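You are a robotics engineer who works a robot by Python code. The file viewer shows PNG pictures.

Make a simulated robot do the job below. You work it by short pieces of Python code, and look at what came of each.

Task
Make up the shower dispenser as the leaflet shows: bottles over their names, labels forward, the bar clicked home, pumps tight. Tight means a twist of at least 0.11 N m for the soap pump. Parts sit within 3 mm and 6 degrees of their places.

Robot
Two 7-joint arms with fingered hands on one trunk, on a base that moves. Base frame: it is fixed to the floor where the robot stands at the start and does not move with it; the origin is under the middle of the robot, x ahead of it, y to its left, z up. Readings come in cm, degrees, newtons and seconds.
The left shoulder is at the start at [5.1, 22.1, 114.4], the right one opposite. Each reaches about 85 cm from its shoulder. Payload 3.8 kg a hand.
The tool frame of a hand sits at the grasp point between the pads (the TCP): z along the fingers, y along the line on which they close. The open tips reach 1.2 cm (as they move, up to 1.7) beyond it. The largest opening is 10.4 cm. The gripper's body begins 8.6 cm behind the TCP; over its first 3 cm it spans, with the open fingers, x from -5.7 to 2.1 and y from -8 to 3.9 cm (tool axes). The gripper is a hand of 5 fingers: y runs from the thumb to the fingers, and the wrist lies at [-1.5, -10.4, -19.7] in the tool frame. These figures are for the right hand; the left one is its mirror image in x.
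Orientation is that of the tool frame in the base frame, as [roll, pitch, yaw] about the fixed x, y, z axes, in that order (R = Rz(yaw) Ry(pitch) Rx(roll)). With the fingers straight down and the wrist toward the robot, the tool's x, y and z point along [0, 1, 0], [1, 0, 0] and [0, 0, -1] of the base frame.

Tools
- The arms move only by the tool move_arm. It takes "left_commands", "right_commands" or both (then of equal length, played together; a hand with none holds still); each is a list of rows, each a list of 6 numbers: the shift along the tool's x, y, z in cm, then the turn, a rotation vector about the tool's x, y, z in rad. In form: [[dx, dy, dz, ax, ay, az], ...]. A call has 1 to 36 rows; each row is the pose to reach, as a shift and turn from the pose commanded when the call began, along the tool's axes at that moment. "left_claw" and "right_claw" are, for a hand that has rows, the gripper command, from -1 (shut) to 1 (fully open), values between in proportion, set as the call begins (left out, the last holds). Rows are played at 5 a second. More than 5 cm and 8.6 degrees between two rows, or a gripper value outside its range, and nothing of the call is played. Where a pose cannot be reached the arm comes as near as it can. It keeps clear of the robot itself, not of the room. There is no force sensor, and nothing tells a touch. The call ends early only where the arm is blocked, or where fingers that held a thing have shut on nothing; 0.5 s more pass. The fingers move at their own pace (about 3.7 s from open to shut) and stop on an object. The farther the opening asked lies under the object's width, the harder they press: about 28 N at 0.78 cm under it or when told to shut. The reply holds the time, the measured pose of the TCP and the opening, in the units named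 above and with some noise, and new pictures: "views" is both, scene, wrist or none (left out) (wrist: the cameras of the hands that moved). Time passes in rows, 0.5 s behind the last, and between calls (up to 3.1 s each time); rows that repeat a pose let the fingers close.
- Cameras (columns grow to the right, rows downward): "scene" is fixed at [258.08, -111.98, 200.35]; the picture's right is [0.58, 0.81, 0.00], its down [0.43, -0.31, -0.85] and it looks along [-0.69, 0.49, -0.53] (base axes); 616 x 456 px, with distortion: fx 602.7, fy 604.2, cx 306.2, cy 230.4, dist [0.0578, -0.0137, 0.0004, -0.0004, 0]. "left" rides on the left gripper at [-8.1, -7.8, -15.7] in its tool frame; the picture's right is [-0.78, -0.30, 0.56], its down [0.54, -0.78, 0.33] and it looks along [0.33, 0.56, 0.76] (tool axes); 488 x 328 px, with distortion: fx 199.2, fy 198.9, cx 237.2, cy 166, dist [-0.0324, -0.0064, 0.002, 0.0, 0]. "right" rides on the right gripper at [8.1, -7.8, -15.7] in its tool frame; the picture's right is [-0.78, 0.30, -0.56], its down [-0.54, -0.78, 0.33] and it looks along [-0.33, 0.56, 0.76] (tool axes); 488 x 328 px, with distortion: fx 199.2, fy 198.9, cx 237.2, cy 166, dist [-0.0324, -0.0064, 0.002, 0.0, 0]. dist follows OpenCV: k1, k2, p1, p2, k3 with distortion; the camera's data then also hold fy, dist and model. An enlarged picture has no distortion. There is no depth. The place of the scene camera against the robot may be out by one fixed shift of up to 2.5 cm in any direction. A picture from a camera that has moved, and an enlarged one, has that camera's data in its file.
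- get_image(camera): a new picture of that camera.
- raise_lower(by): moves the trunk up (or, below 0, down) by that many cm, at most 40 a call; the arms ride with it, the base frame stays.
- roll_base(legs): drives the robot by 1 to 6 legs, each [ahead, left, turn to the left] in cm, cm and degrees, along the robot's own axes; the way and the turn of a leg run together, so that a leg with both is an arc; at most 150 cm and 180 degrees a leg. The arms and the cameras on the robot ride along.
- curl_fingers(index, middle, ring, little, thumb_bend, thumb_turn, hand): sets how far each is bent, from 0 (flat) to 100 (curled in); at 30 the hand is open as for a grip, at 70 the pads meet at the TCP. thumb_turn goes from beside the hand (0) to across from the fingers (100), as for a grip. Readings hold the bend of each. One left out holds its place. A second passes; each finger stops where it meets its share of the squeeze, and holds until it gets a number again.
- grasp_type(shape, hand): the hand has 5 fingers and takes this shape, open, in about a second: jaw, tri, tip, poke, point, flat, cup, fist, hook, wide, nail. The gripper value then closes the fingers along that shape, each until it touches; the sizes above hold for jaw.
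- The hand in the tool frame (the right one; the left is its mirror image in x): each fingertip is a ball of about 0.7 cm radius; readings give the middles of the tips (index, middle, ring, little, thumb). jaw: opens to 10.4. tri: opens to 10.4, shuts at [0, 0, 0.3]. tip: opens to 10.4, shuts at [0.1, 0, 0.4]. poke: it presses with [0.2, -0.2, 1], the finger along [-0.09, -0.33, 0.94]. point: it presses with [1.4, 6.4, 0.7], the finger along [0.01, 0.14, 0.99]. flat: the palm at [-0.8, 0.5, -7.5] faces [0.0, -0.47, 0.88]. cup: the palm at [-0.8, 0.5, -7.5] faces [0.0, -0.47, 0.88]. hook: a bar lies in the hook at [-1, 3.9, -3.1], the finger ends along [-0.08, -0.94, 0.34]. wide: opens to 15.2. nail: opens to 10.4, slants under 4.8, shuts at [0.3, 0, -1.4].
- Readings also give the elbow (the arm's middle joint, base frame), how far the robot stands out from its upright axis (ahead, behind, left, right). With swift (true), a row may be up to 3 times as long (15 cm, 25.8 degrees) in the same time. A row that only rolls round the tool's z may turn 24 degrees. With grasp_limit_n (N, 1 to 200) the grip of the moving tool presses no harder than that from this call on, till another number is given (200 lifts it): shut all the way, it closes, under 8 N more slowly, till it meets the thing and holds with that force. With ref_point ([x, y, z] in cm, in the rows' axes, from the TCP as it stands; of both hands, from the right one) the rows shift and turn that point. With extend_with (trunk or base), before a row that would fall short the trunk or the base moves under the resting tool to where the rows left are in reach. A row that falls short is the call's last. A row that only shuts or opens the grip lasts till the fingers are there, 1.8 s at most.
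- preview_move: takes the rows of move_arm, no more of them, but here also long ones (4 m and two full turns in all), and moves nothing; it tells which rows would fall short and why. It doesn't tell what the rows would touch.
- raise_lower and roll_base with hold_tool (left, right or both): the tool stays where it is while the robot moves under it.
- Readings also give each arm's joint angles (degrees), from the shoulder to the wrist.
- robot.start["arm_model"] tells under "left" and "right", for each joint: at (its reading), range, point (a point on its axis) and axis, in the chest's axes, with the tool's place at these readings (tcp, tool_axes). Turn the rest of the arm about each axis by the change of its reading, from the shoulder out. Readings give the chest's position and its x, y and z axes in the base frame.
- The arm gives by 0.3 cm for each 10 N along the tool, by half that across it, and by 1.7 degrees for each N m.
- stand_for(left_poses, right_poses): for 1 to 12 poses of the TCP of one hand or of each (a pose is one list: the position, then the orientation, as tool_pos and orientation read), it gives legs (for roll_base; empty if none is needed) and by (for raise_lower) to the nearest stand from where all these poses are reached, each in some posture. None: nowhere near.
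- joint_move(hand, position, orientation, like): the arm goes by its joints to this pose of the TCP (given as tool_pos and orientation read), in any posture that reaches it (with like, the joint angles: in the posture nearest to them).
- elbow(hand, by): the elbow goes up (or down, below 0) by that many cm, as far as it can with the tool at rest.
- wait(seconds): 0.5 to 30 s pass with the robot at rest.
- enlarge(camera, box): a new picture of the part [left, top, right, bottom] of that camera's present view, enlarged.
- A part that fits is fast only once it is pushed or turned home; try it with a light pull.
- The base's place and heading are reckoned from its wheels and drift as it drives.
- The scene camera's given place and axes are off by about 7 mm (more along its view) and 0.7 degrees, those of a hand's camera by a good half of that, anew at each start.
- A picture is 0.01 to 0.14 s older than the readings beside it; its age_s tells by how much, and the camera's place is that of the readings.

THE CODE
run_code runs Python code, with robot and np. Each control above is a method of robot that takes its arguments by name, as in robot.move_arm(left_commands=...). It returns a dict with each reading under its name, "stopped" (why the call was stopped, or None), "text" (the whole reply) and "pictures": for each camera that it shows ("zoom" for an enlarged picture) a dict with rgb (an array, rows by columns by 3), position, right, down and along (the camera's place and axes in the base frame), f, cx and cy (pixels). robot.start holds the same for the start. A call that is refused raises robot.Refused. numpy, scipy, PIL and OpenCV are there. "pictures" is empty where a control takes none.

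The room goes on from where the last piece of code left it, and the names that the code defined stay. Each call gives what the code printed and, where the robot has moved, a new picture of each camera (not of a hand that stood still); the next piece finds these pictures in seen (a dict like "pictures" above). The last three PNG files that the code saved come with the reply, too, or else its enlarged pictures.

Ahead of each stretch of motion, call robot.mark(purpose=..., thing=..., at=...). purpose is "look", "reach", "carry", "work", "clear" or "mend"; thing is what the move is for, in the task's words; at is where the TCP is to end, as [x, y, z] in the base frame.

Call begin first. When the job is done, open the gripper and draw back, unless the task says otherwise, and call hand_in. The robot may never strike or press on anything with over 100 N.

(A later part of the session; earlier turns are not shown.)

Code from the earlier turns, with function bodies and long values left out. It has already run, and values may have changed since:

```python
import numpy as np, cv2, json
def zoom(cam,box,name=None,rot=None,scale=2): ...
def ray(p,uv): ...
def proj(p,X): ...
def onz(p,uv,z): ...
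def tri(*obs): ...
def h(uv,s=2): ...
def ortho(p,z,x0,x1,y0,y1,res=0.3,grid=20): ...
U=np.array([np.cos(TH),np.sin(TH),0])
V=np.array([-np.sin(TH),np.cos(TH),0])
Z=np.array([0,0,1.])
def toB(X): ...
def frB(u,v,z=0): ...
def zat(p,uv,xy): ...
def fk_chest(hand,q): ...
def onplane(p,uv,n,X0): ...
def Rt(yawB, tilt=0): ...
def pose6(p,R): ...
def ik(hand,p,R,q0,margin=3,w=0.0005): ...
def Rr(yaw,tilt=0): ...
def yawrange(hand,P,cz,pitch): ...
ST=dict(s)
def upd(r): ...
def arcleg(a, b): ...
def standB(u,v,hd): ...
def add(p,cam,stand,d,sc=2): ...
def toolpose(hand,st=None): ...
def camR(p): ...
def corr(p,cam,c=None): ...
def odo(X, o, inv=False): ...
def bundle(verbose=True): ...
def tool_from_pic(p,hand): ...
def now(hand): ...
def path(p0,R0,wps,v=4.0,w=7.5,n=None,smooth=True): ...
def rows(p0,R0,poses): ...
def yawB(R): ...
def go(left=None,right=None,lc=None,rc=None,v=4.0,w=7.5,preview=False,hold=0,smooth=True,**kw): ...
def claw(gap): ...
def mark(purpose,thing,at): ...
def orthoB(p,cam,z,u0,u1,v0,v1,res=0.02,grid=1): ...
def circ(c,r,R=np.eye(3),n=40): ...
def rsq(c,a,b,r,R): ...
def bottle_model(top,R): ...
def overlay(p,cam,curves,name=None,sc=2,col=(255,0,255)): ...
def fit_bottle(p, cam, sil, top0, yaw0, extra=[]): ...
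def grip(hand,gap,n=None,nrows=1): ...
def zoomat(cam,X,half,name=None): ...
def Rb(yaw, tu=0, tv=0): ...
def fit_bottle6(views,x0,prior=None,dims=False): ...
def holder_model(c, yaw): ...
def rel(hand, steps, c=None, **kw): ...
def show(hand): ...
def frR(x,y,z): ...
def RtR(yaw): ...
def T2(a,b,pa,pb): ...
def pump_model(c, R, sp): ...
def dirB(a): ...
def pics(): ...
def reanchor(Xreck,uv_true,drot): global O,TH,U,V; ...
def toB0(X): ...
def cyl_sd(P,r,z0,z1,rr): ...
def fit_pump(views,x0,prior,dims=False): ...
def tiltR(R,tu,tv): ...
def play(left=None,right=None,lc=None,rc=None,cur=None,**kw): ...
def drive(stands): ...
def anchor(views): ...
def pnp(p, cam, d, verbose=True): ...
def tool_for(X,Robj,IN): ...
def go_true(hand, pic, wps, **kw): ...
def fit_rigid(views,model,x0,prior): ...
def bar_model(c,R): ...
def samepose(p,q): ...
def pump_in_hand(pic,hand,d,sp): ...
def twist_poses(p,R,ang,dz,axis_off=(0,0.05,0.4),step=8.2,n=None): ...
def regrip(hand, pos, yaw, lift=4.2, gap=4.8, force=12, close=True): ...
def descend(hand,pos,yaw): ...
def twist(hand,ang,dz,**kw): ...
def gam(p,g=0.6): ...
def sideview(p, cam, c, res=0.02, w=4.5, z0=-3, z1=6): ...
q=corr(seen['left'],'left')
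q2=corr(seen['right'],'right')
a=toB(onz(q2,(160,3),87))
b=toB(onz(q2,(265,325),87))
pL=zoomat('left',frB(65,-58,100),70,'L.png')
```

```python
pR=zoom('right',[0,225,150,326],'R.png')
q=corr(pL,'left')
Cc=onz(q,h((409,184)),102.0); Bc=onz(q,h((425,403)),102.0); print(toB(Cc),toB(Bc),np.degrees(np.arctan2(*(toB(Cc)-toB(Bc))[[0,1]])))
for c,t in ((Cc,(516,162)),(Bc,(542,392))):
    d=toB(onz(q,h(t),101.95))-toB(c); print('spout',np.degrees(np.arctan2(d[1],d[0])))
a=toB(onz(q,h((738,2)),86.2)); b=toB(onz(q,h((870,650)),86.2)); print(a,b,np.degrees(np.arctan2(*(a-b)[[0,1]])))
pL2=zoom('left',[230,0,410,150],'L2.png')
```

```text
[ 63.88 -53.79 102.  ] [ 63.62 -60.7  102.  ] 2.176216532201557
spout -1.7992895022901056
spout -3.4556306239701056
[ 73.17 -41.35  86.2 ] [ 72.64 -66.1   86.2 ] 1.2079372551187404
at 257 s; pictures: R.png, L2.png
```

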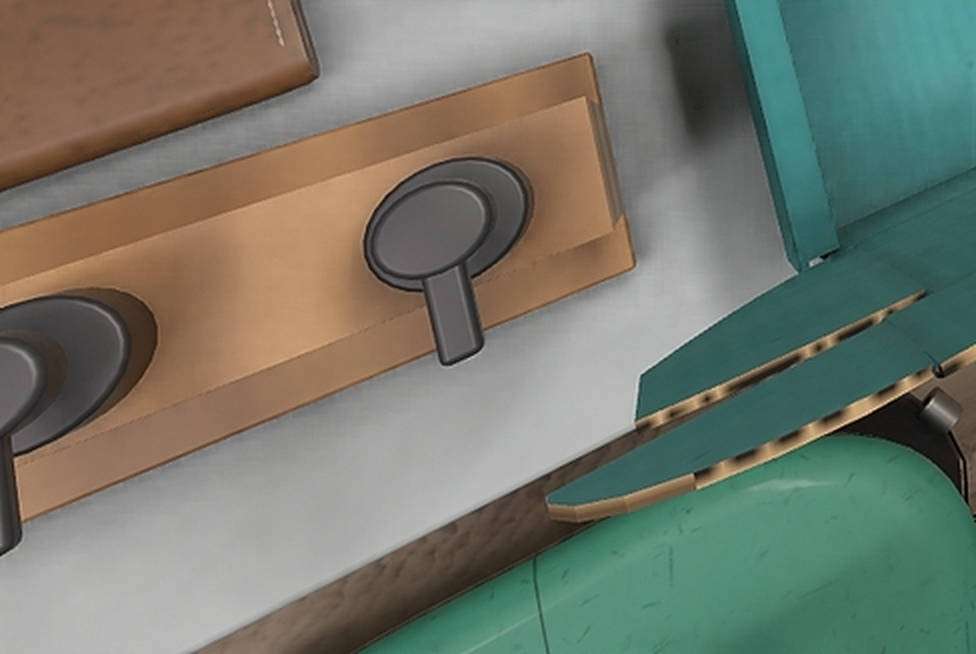

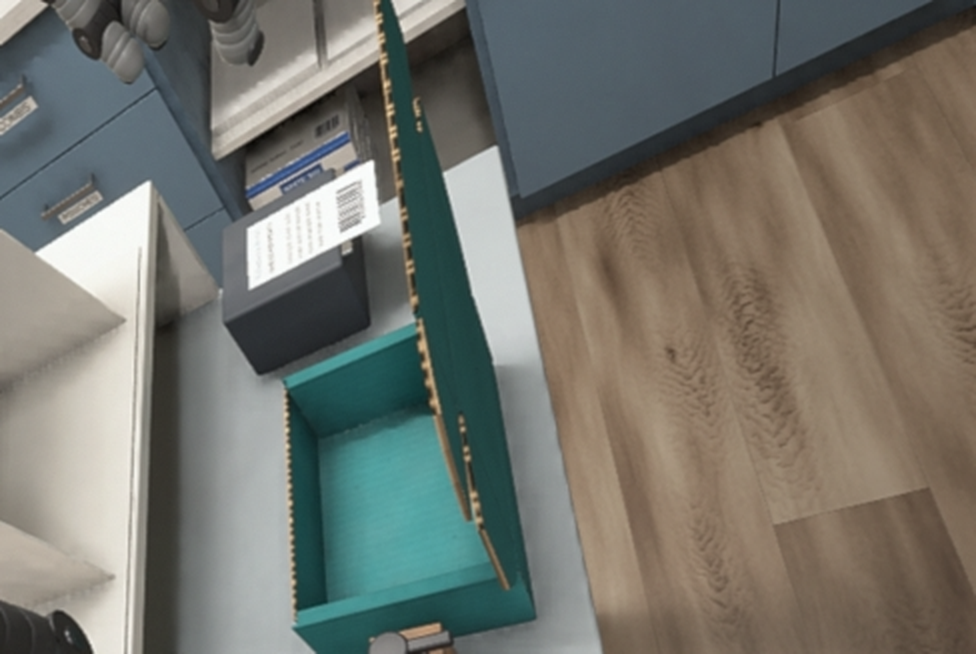

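```python
X=T2((428,228),(409,184),pR,pL); print(X)
X=X[0] if isinstance(X,tuple) else X
reanchor(X,(65.0,-53.4),0.0)
def t2(a,b,pa,pb):
    r=T2(a,b,pa,pb); return (toB(r[0]),r[1]) if isinstance(r,tuple) else toB(r)
print('C',t2((428,228),(409,184),pR,pL),'spout',t2((460,355),(516,162),pR,pL))
print('lid ear',t2((553,515),(465,518),pR,pL2),'flap',t2((641,377),(506,587),pR,pL2))
print('rack corner',t2((613,232),(497,140),pR,pL))
go(left=[(frB(64.8,-56,113),Rt(115)),(frB(65,-53.6,106),Rt(115))],preview=True);
```

```text
(array([125.77, -18.93, 101.28]), [0.15, 0.15])
robot in bench frame [112.79 -63.32] -182.20723506452055
C (array([ 65.  , -53.4 , 101.28]), [0.15, 0.15]) spout (array([ 68.13, -53.4 , 101.04]), [0.13, 0.13])
lid ear (array([ 70.89, -51.76, 108.61]), [0.08, 0.08]) flap (array([ 70.84, -50.38,  99.21]), [0.15, 0.15])
rack corner (array([ 66.98, -50.33,  96.92]), [0.08, 0.08])
8 every row is in reach
left fingertips at the last pose, as now bent (base frame): [[124.2, -16.4, 105.7], [122.8, -17.5, 105.7], [124.3, -21.5, 111.7], [123.5, -22.3, 112.3], [127.9, -21.7, 105.8]]
at 257 s; pictures: scene
```

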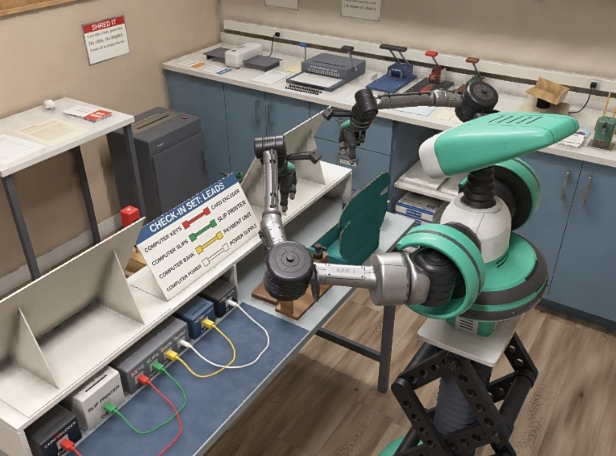

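```python
pL0=pL; pR0=pR
mark('reach','soap pump',frB(65,-53.4,99.05))
go(left=[(frB(64.8,-56,113),Rt(115)),(frB(65,-53.6,106),Rt(115))]);
pL=zoomat('left',frB(65,-55,99),75,'L.png'); pR=zoom('right',[0,225,150,326],'R.png')
```

```text
left joints allow a turn about the tool's z of [90.0, -130.0]
left B [ 64.88 -53.28 106.08] yaw 114.9 zax [ 0.11 -0.08] | read [ 64.68 -53.41 106.06] 114.9 [0.09 0.04] gap 4.93 q [85.8, 23.8, -84.6, 91.7, 81.2, -56.2, 5.2] elb [ 81.94 -93.38 124.19]
at 259 s; pictures: scene, left, L.png, R.png
```

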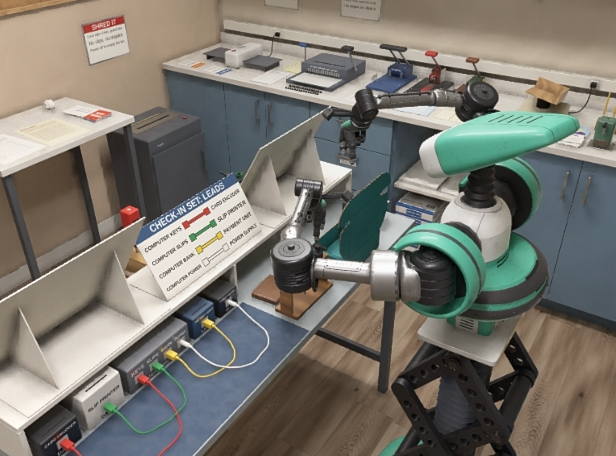

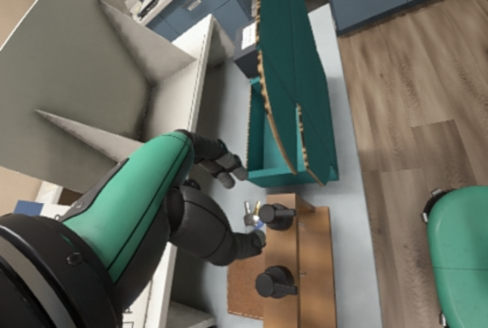

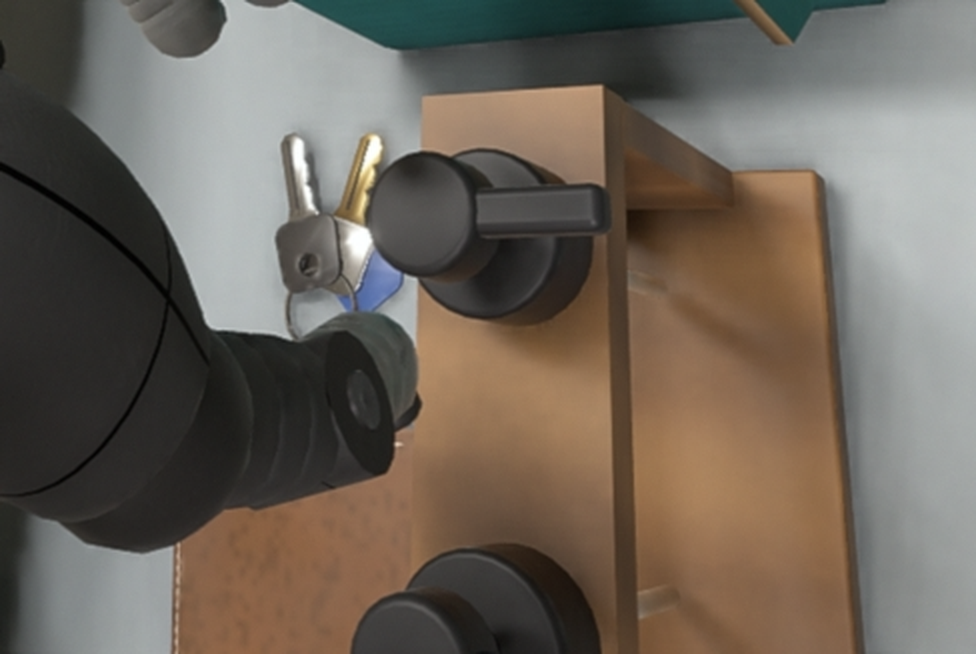

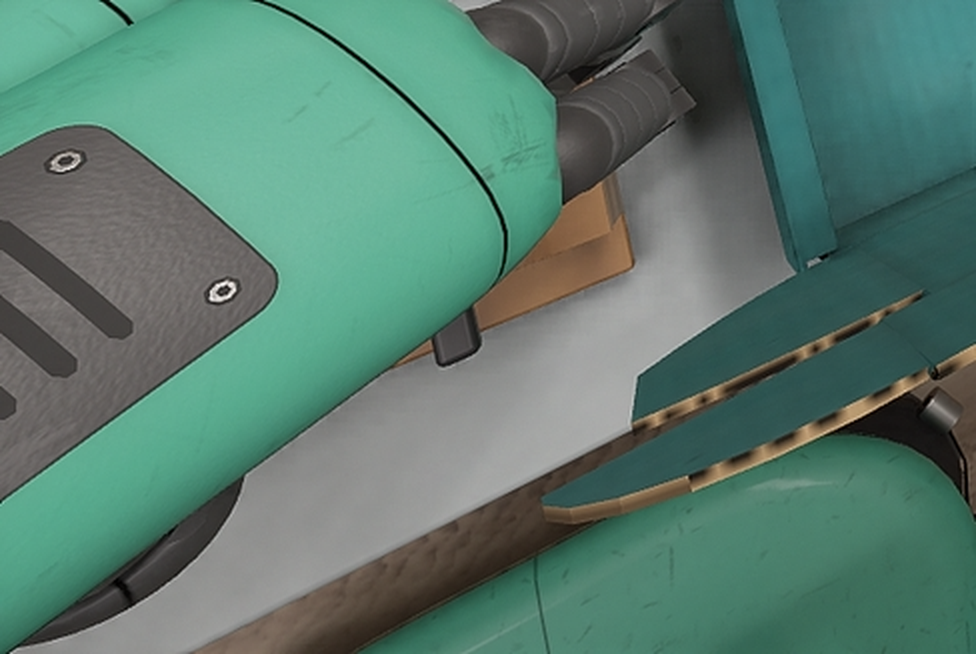

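```python
dC=dict(c=[(484,149),(530,163),(590,260),(570,300),(520,324),(450,311),(424,286)],h=[(367,215),(420,152),(385,172),(385,260),(440,282)],top=[(420,212)])
dC0=dict(c=[(496,235),(480,265),(445,279),(405,262),(385,225)],h=[(375,190),(408,154),(415,228)],top=[(409,184)])
for views in ([(pL,'left',dC)],[(pL,'left',dC),(pL0,'left',dC0)]):
    x,f=fit_pump(views,[65,-53.4,97.5,0,0],[2,2,2,1,1]); print(x,np.sqrt(np.mean(f**2)))
for a,b in (((420,212),(409,184)),((603,86),(497,140)),((423,97),(378,164))):
    X,e=tri((corr(pL,'left'),h(a)),(corr(pL0,'left'),h(b))); print(toB(X),e)
print(toB(onz(corr(pL,'left'),h((420,212)),102.0)),toB(onz(corr(pL,'left'),h((603,86)),97.8)))
```

```text
[ 64.79 -53.28  96.7    0.78  -0.09] 0.017050127114357248
[ 65.11 -53.36  97.26  -0.06   0.58] 0.05790299099800837
[ 65.13 -53.41 101.53] [0.08, 0.08]
[ 67.02 -50.31  97.03] [0.07, 0.07]
[ 63.13 -50.27  97.37] [0.06, 0.06]
[ 65.28 -53.44 102.  ] [ 67.2  -50.47  97.8 ]
at 259 s; pictures: none, as the robot has not moved
```

```python
pL1=pL
tgt=frB(65.15,-53.38,98.8)
mark('reach','soap pump',tgt)
descend('left',tgt,115)
pL=zoomat('left',frB(65.1,-53.4,99),70,'L.png')
```

```text
left joints allow a turn about the tool's z of [80.0, -150.0]
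left B [ 65.26 -53.46  98.85] yaw 114.8 zax [ 0.21 -0.05] | read [ 64.96 -53.72  98.86] 114.9 [0.09 0.04] gap 4.93 q [79.0, 23.8, -87.7, 90.4, 75.3, -50.3, 4.5] elb [ 82.88 -93.28 120.88]
at 261 s; pictures: scene, left, L.png
```

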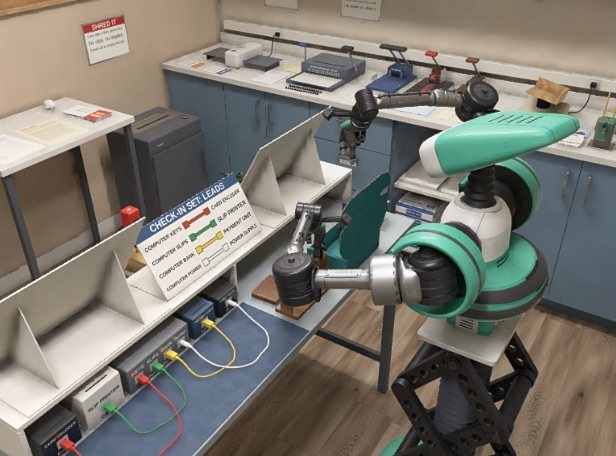

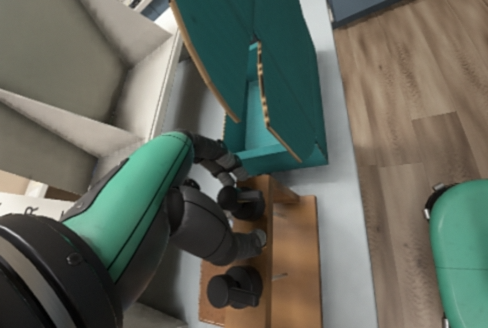

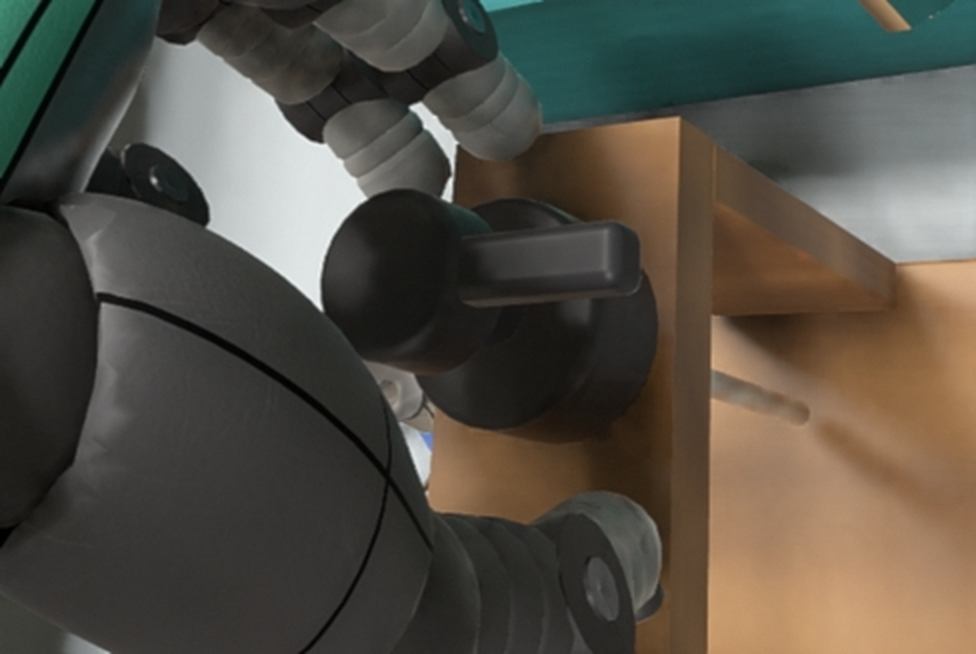

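```python
dC2=dict(c=[(515,198),(555,207),(657,325),(640,392),(565,442),(470,424),(425,390)],h=[(321,285),(345,220),(402,188),(352,345),(430,374)],end=[(803,415)],t=[(740,378),(740,401)])
for views in ([(pL,'left',dC2)],[(pL,'left',dC2),(pL1,'left',dC)]):
    x,f=fit_pump(views,[65,-53.4,97.5,0,0],[2,2,2,1,1]); print(x,np.sqrt(np.mean(f**2)))
    p,R=tool_from_pic(pL,'left'); print('in tool',R.T@(frB(*x[:3])-p))
X,e=tri((corr(pL,'left'),h((679,117))),(corr(pL1,'left'),h((603,86))),(corr(pL0,'left'),h((497,140)))); print(toB(X),e)
tips=[ (p+R@np.array(t))[None] for t in ST['left_fingertips']]
overlay(pL,'left',tips+pump_model(frB(*x[:3]),Rb(0,*x[3:5]),U),'o.png');
```

```text
[ 65.08 -53.12  96.97   0.33   0.03] 0.02860781134834032
in tool [0.03 0.39 1.87]
[ 64.96 -53.19  96.89   0.93   0.56] 0.08246428380778051
in tool [0.16 0.38 1.96]
[ 66.99 -50.18  96.87] [0.13, 0.11, 0.09]
at 261 s; pictures: o.png
```

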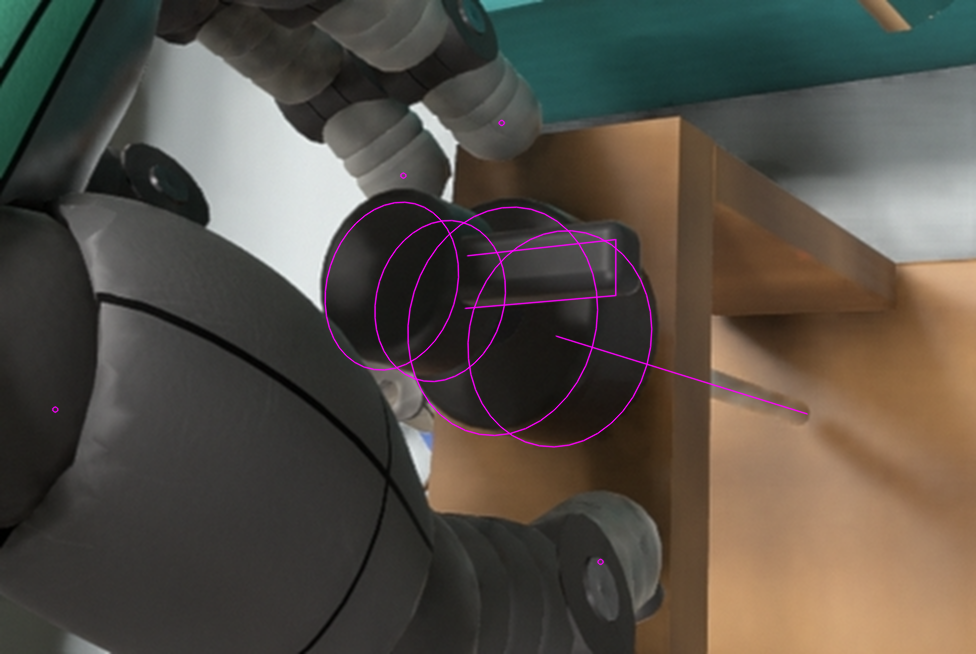

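```python
p,R=now('left'); t=p+R@np.array([0.05,0.38,0.45])
mark('reach','soap pump',t)
r=play(left=[(t,R)]*5,lc=-1,grasp_limit_n=12)
print(ST['left_fingertips'],ST['left_bend'])
pL=zoomat('left',frB(65.1,-53.4,99),70,'L.png')
```

```text
left joints allow a turn about the tool's z of [80.0, -150.0]
left B [ 65.02 -53.19  98.44] yaw 114.9 zax [0.07 0.04] | read [ 64.76 -53.41  98.47] 114.9 [0.05 0.13] gap 2.24 q [78.6, 23.2, -87.8, 89.5, 75.0, -49.8, 4.3] elb [ 82.31 -92.92 120.88]
[[-0.92, 1.72, 0.46], [0.89, 1.68, 0.34], [2.59, -0.71, -5.67], [3.58, -0.83, -6.17], [-0.05, -2.3, 0.29]] [61.0, 62.0, 95.0, 96.0, 58.0, 100.0]
at 262 s; pictures: scene, left, L.png
```

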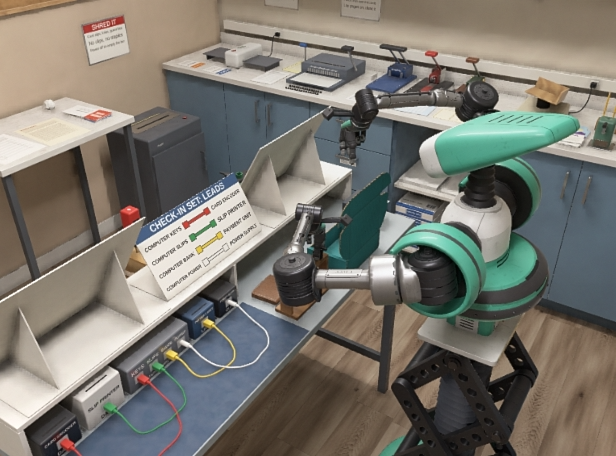

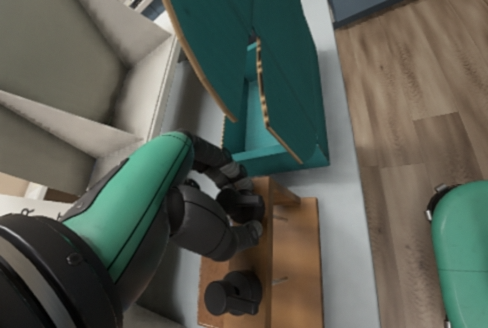

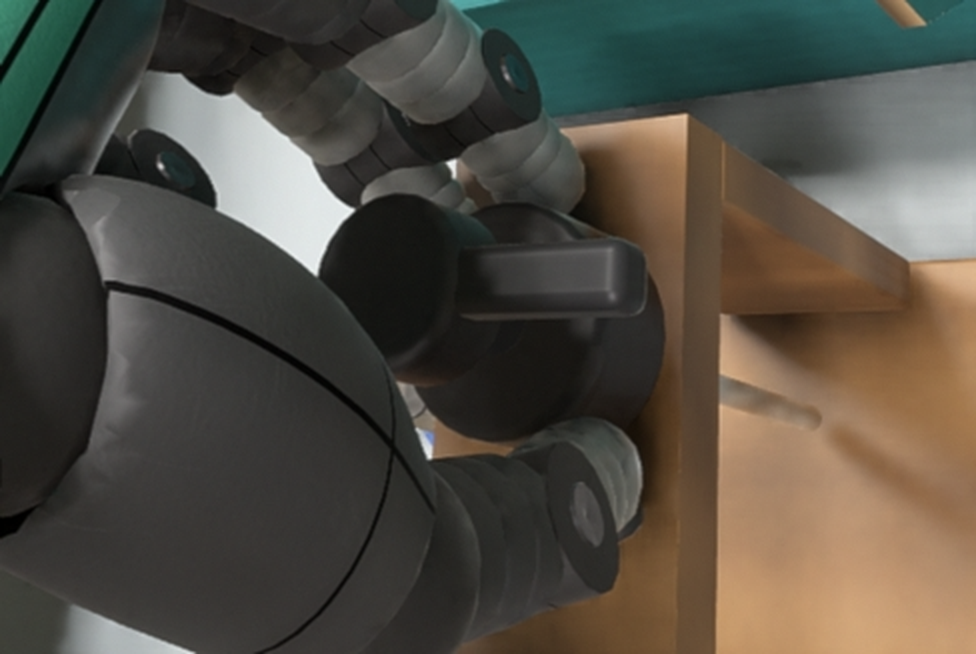

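```python
pLg=pL
p,R=now('left'); mark('carry','soap pump',p+13*Z)
r=play(left=[(p+z*Z,R) for z in (0.5,1.5,3,4.5)])
pL=zoomat('left',frB(65.1,-53.4,102.5),70,'L.png'); print(ST['left_fingertips'])
```

```text
left joints allow a turn about the tool's z of [90.0, -130.0]
left B [ 65.01 -53.33 102.87] yaw 114.9 zax [0.13 0.05] | read [ 64.84 -53.39 102.89] 114.9 [ 0. -0.] gap 1.97 q [83.0, 23.9, -86.0, 91.7, 78.5, -53.8, 5.4] elb [ 81.93 -93.28 122.65]
[[-1.05, 1.61, 0.53], [0.84, 1.68, 0.38], [2.45, -0.51, -6.48], [3.68, -0.57, -6.93], [0.12, -2.2, 0.28]]
at 264 s; pictures: scene, left, L.png
```

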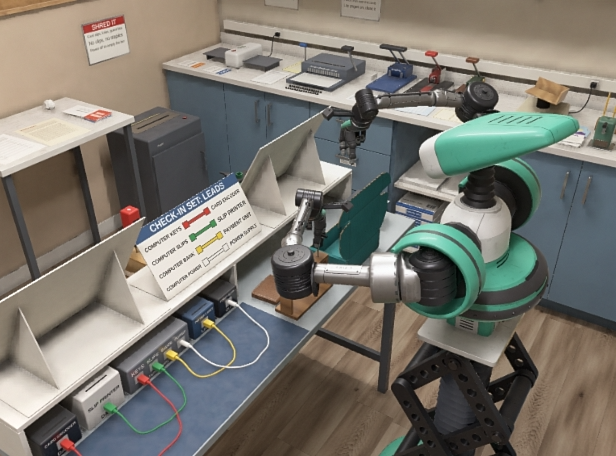

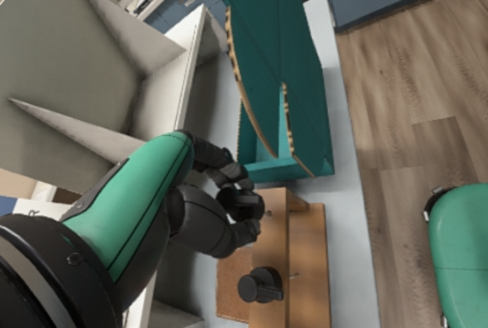

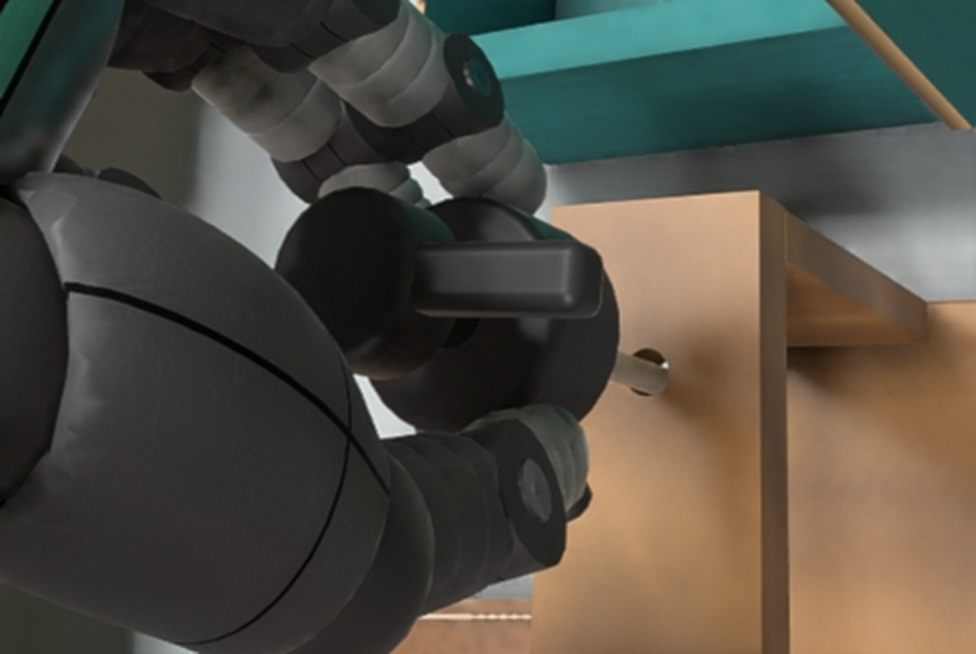

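```python
pB0=zoom('left',[200,240,330,327])
p,R=now('left'); mark('carry','soap pump',frB(63,-88,122))
r=play(left=[(p+z*Z+0.12*V*min(1,z/2),R) for z in (1.0,3,5.5,8)])
if not r['stopped']:
    mark('reach','soap pump',frB(64.75,-60.1,98.45))
    wl=[(frB(64.5,-60,115),Rt(115)),(frB(63,-88,118),Rt(115))]; wr=[(frB(63.5,-42,123),Rt(130)),(frB(64.5,-58,116),Rt(122)),(frB(64.75,-60.1,106),Rt(122))]
    pv=go(left=wl,right=wr,preview=True)
    if 'every row' in pv['text']: go(left=wl,right=wr)
pL=zoomat('left',frB(64.75,-60.1,100),55,'L.png'); pR=zoomat('right',frB(64.75,-60.1,98),70,'R.png')
```

```text
left joints allow a turn about the tool's z of [90.0, -120.0]
left B [ 64.97 -53.2  110.76] yaw 115.0 zax [-0.05 -0.03] | read [ 64.79 -53.4  110.78] 114.9 [ 0. -0.] gap 1.97 q [90.0, 23.2, -81.5, 91.6, 84.8, -60.9, 5.6] elb [ 81.77 -92.61 126.27]
11 every row is in reach
left fingertips at the last pose, as now bent (base frame): [[133.7, -50.9, 117.5], [132.3, -52.0, 117.6], [132.6, -54.8, 124.5], [131.7, -55.7, 125.0], [135.5, -54.4, 117.7]]
right fingertips at the last pose, as now bent (base frame): [[124.6, -24.0, 105.7], [125.8, -22.7, 105.8], [129.7, -24.0, 111.7], [130.5, -23.2, 112.4], [130.0, -27.5, 105.8]]
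left joints allow a turn about the tool's z of [100.0, -210.0]
right joints allow a turn about the tool's z of [60.0, -270.0]
left B [ 63.14 -88.15 118.  ] yaw 114.8 zax [ 0.14 -0.02] | read [ 62.89 -88.3  117.97] 114.9 [-0.04  0.09] gap 2.07 q [89.0, 66.3, -68.5, 92.4, 111.3, -78.7, -35.9] elb [  94.94 -110.18  127.37]
right B [ 64.8  -60.03 105.91] yaw 122.0 zax [ 0.18 -0.16] | read [ 64.8  -59.86 105.98] 122.0 [ 0.28 -0.06] gap 4.81 q [112.4, 7.2, -114.0, 89.7, 84.3, -95.4, 133.8] elb [ 83.62 -38.91 135.91]
at 268 s; pictures: scene, right, left, L.png, R.png
```

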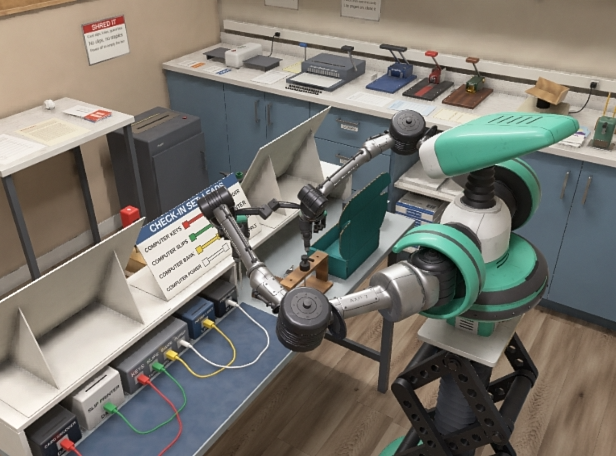

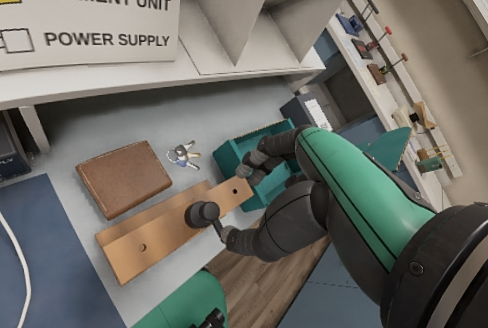

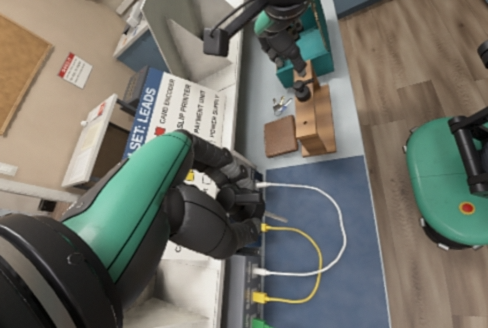

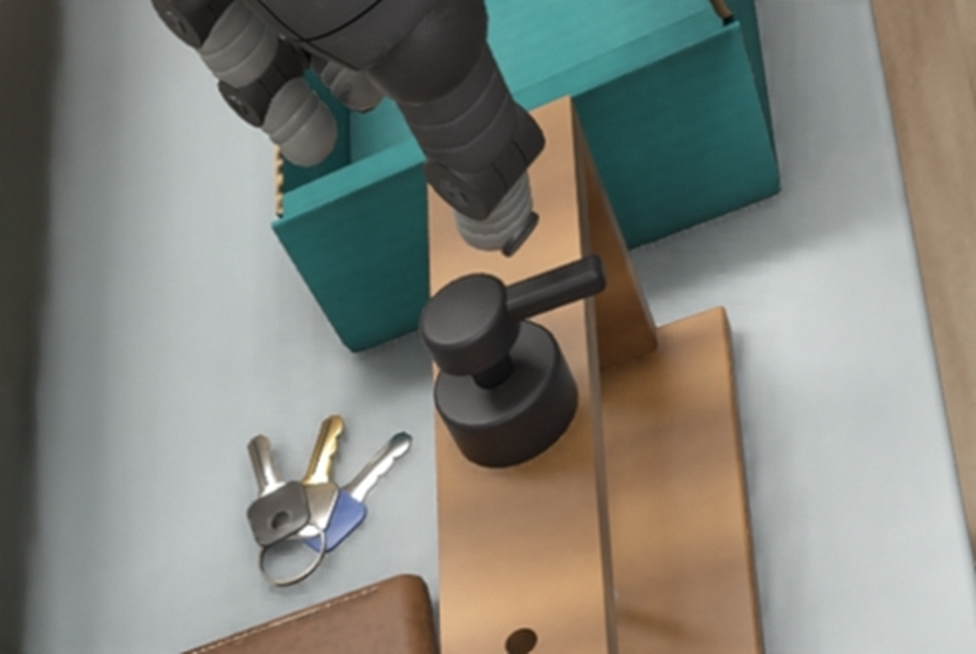

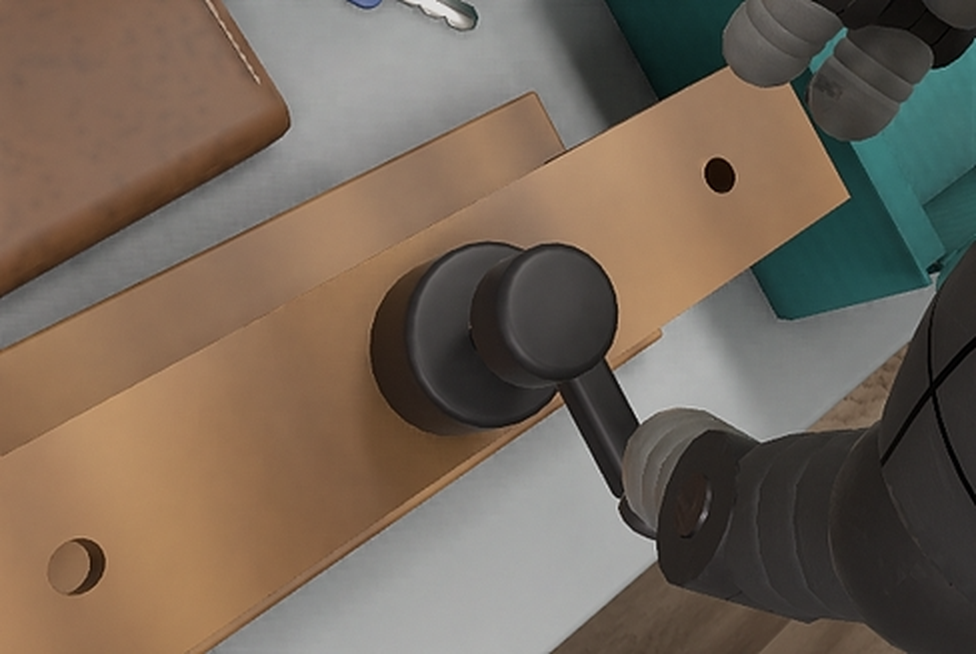

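```python
dBr=dict(c=[(371,345),(385,297),(395,410),(450,435),(490,242),(440,257),(520,421)],h=[(618,310),(555,243),(598,261),(525,387),(470,320)],top=[(562,311)])
dBl=dict(c=[(434,392),(578,400),(555,441),(505,467),(465,453),(550,335)],h=[(419,325),(478,273),(440,291),(460,374)],top=[(462,309)])
for views in ([(pR,'right',dBr)],[(pL,'left',dBl)],[(pR,'right',dBr),(pL,'left',dBl)]):
    x,f=fit_pump(views,[64.7,-60.2,97.2,0,0],[2,2,2,.5,.5]); print(x,np.sqrt(np.mean(f**2)))
print(t2((562,311),(462,309),pR,pL),t2((850,196),(570,96),pR,pL),t2((76,566),(521,640),pR,pL))
X,e=tri((corr(pR,'right'),h((850,196))),(corr(pR0,'right'),h((613,232)))); print('right only',toB(X),e)
for z in (96.9,97.3): print([toB(onz(corr(pR,'right'),h(a),z+d)) for a,d in (((850,196),0),((719,175),0),((76,566),0),((562,311),4.23))])
```

```text
[ 64.76 -60.42  96.92  -0.16  -0.38] 0.022125260335603057
[ 64.72 -59.97  96.78   0.24  -0.52] 0.03461875360067309
[ 64.79 -60.49  97.29   0.05   0.24] 0.06339274510118093
(array([ 64.8 , -60.55, 101.59]), [0.08, 0.08]) (array([ 67.02, -50.27,  97.03]), [0.06, 0.06]) (array([ 64.4 , -67.44,  97.48]), [0.13, 0.13])
right only [ 66.94 -50.36  97.04] [0.03, 0.03]
[array([ 67.  , -50.24,  96.9 ]), array([ 64.88, -53.23,  96.9 ]), array([ 64.34, -67.44,  96.9 ]), array([ 64.8 , -60.38, 101.13])]
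[array([ 66.92, -50.58,  97.3 ]), array([ 64.83, -53.52,  97.3 ]), array([ 64.3 , -67.49,  97.3 ]), array([ 64.74, -60.59, 101.53])]
at 268 s; pictures: none, as the robot has not moved
```

```python
pR1=pR
tgt=frB(64.77,-60.42,98.5)+0.12*dirB(122)
mark('reach','soap pump',tgt)
descend('right',tgt,122)
pL=zoomat('left',frB(64.75,-60.1,100),55,'L.png'); pR=zoomat('right',frB(64.75,-60.4,98.5),70,'R.png')
```

```text
right joints allow a turn about the tool's z of [60.0, -100.0]
right B [ 64.61 -60.16  98.54] yaw 122.1 zax [-0.03  0.4 ] | read [ 64.73 -60.25  98.68] 122.0 [-0.04  0.45] gap 4.81 q [104.8, 3.6, -118.8, 86.2, 79.3, -90.7, 137.7] elb [ 82.8  -40.49 132.28]
at 269 s; pictures: scene, right, L.png, R.png
```

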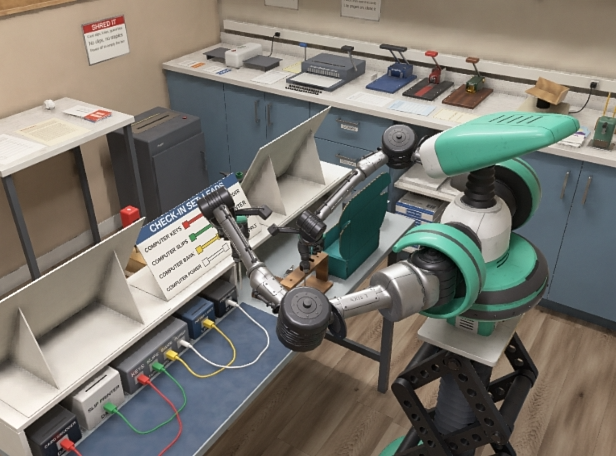

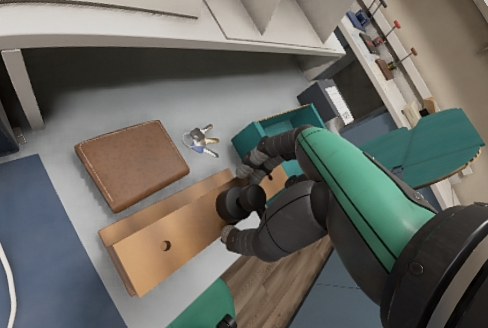

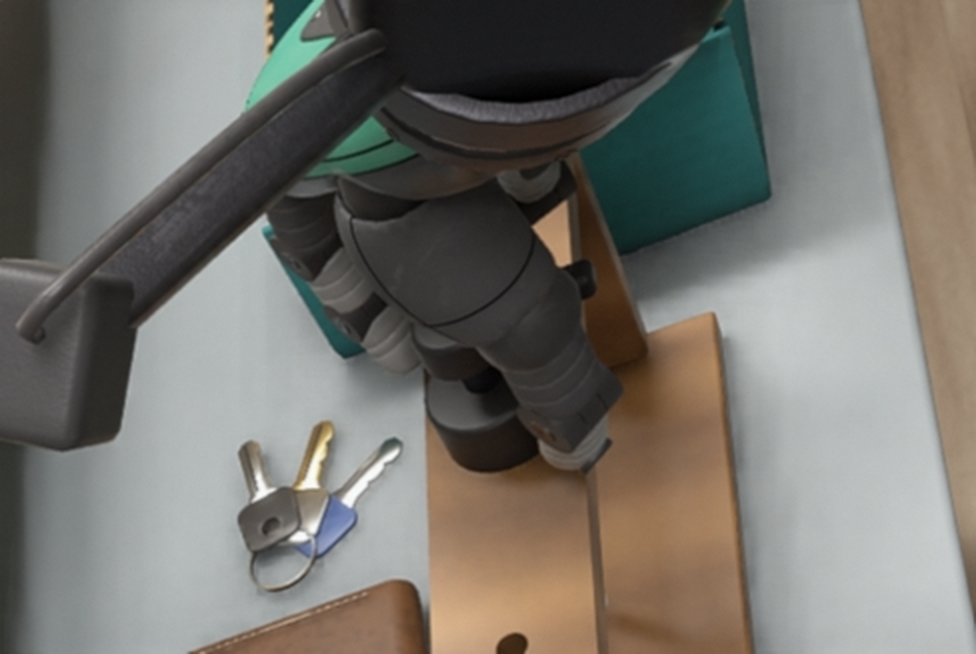

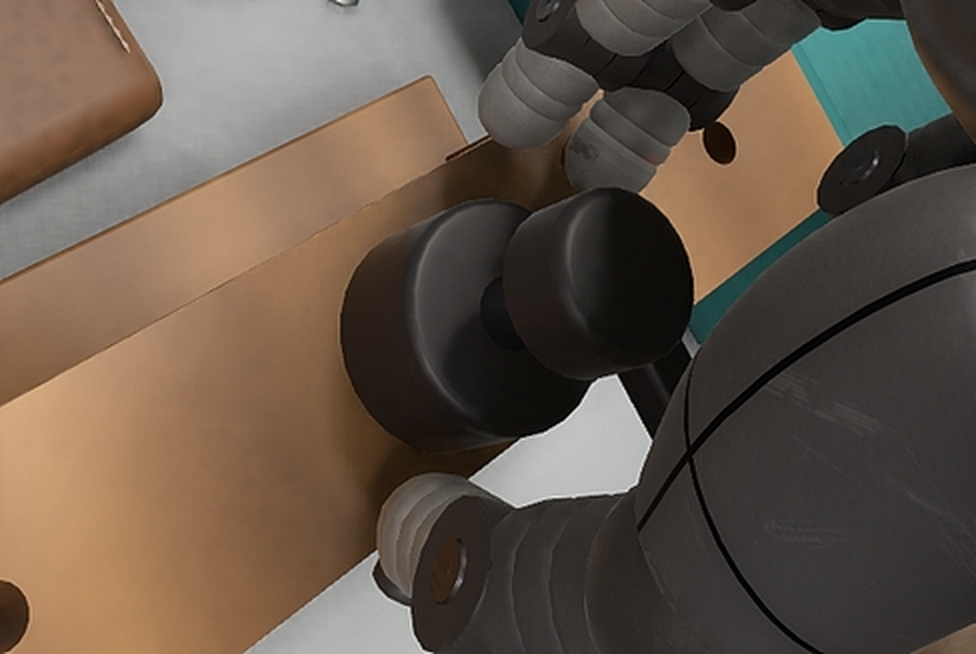

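```python
dB2=dict(c=[(340,325),(360,264),(362,401),(440,450),(490,198),(420,224),(540,434)],h=[(693,290),(612,187),(668,217),(585,379),(660,358),(535,212)])
p,R=tool_from_pic(pR,'right')
for views in ([(pR,'right',dB2)],[(pR,'right',dB2),(pR1,'right',dBr)]):
    x,f=fit_pump(views,[64.7,-60.4,97.0,0,0],[2,2,2,.5,.5]); print(x,np.sqrt(np.mean(f**2)))
    print('in tool',R.T@(frB(*x[:3])-p))
X,e=tri((corr(pR,'right'),h((719,143))),(corr(pR1,'right'),h((719,175)))); print(toB(X),e)
tips=[ (p+R@np.array(t))[None] for t in ST['right_fingertips']]
overlay(pR,'right',tips+pump_model(frB(*x[:3]),Rb(0,*x[3:5]),U),'o.png');
```

```text
[ 64.71 -60.25  97.15   0.04  -0.18] 0.023938355588979943
in tool [-0.03 -0.14  1.38]
[ 64.69 -60.55  97.5    0.35   1.2 ] 0.06396431268689678
in tool [ 0.15 -0.38  1.04]
[ 64.73 -53.93  97.88] [0.03, 0.03]
at 269 s; pictures: o.png
```

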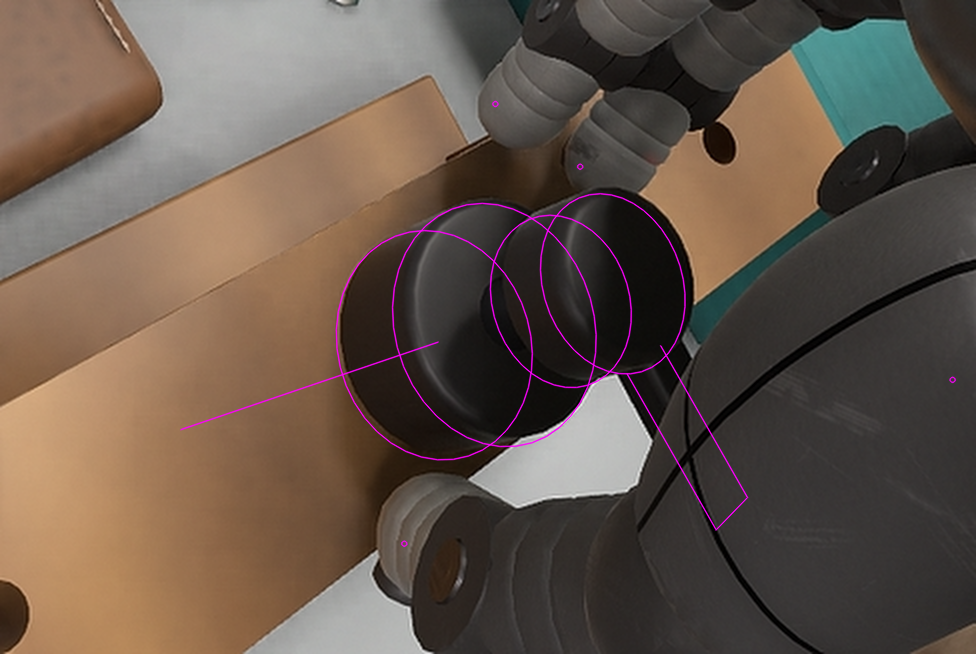

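```python
p,R=now('right'); mark('reach','soap pump',p)
r=play(right=[(p,R)]*5,rc=-1,grasp_limit_n=12); print(ST['right_fingertips'])
pRg=zoomat('right',frB(64.75,-60.4,98.5),70,'Rg.png')
if 1.7<ST['right_finger_gap']<2.8:
    p,R=now('right'); mark('carry','soap pump',p+13*Z)
    r=play(right=[(p+z*Z,R) for z in (0.5,1.5,3,4.5)])
pL=zoomat('left',frB(64.75,-60.1,100),55,'L.png'); pR=zoomat('right',frB(64.75,-60.4,102),70,'R.png'); print(ST['right_fingertips'])
```

```text
right joints allow a turn about the tool's z of [60.0, -100.0]
right B [ 64.63 -60.16  98.57] yaw 122.1 zax [-0.04  0.37] | read [ 64.75 -60.25  98.72] 122.0 [-0.04  0.45] gap 2.43 q [104.9, 3.6, -118.7, 86.3, 79.4, -90.7, 137.7] elb [ 82.8  -40.49 132.28]
[[0.87, 1.83, 0.37], [-0.91, 1.59, 0.39], [-2.55, -0.6, -6.38], [-3.71, -0.67, -6.97], [0.03, -2.27, 0.3]]
right joints allow a turn about the tool's z of [60.0, -270.0]
right B [ 64.75 -60.26 103.15] yaw 122.1 zax [-0.07  0.29] | read [ 64.81 -60.3  103.3 ] 122.0 [-0.13  0.39] gap 2.38 q [108.7, 5.5, -115.1, 88.1, 81.6, -94.4, 135.5] elb [ 83.15 -39.94 134.42]
[[0.87, 1.83, 0.37], [-0.91, 1.59, 0.39], [-2.51, -0.5, -6.48], [-3.74, -0.5, -7.06], [-0.17, -2.15, 0.33]]
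at 273 s; pictures: scene, right, Rg.png, L.png, R.png
```

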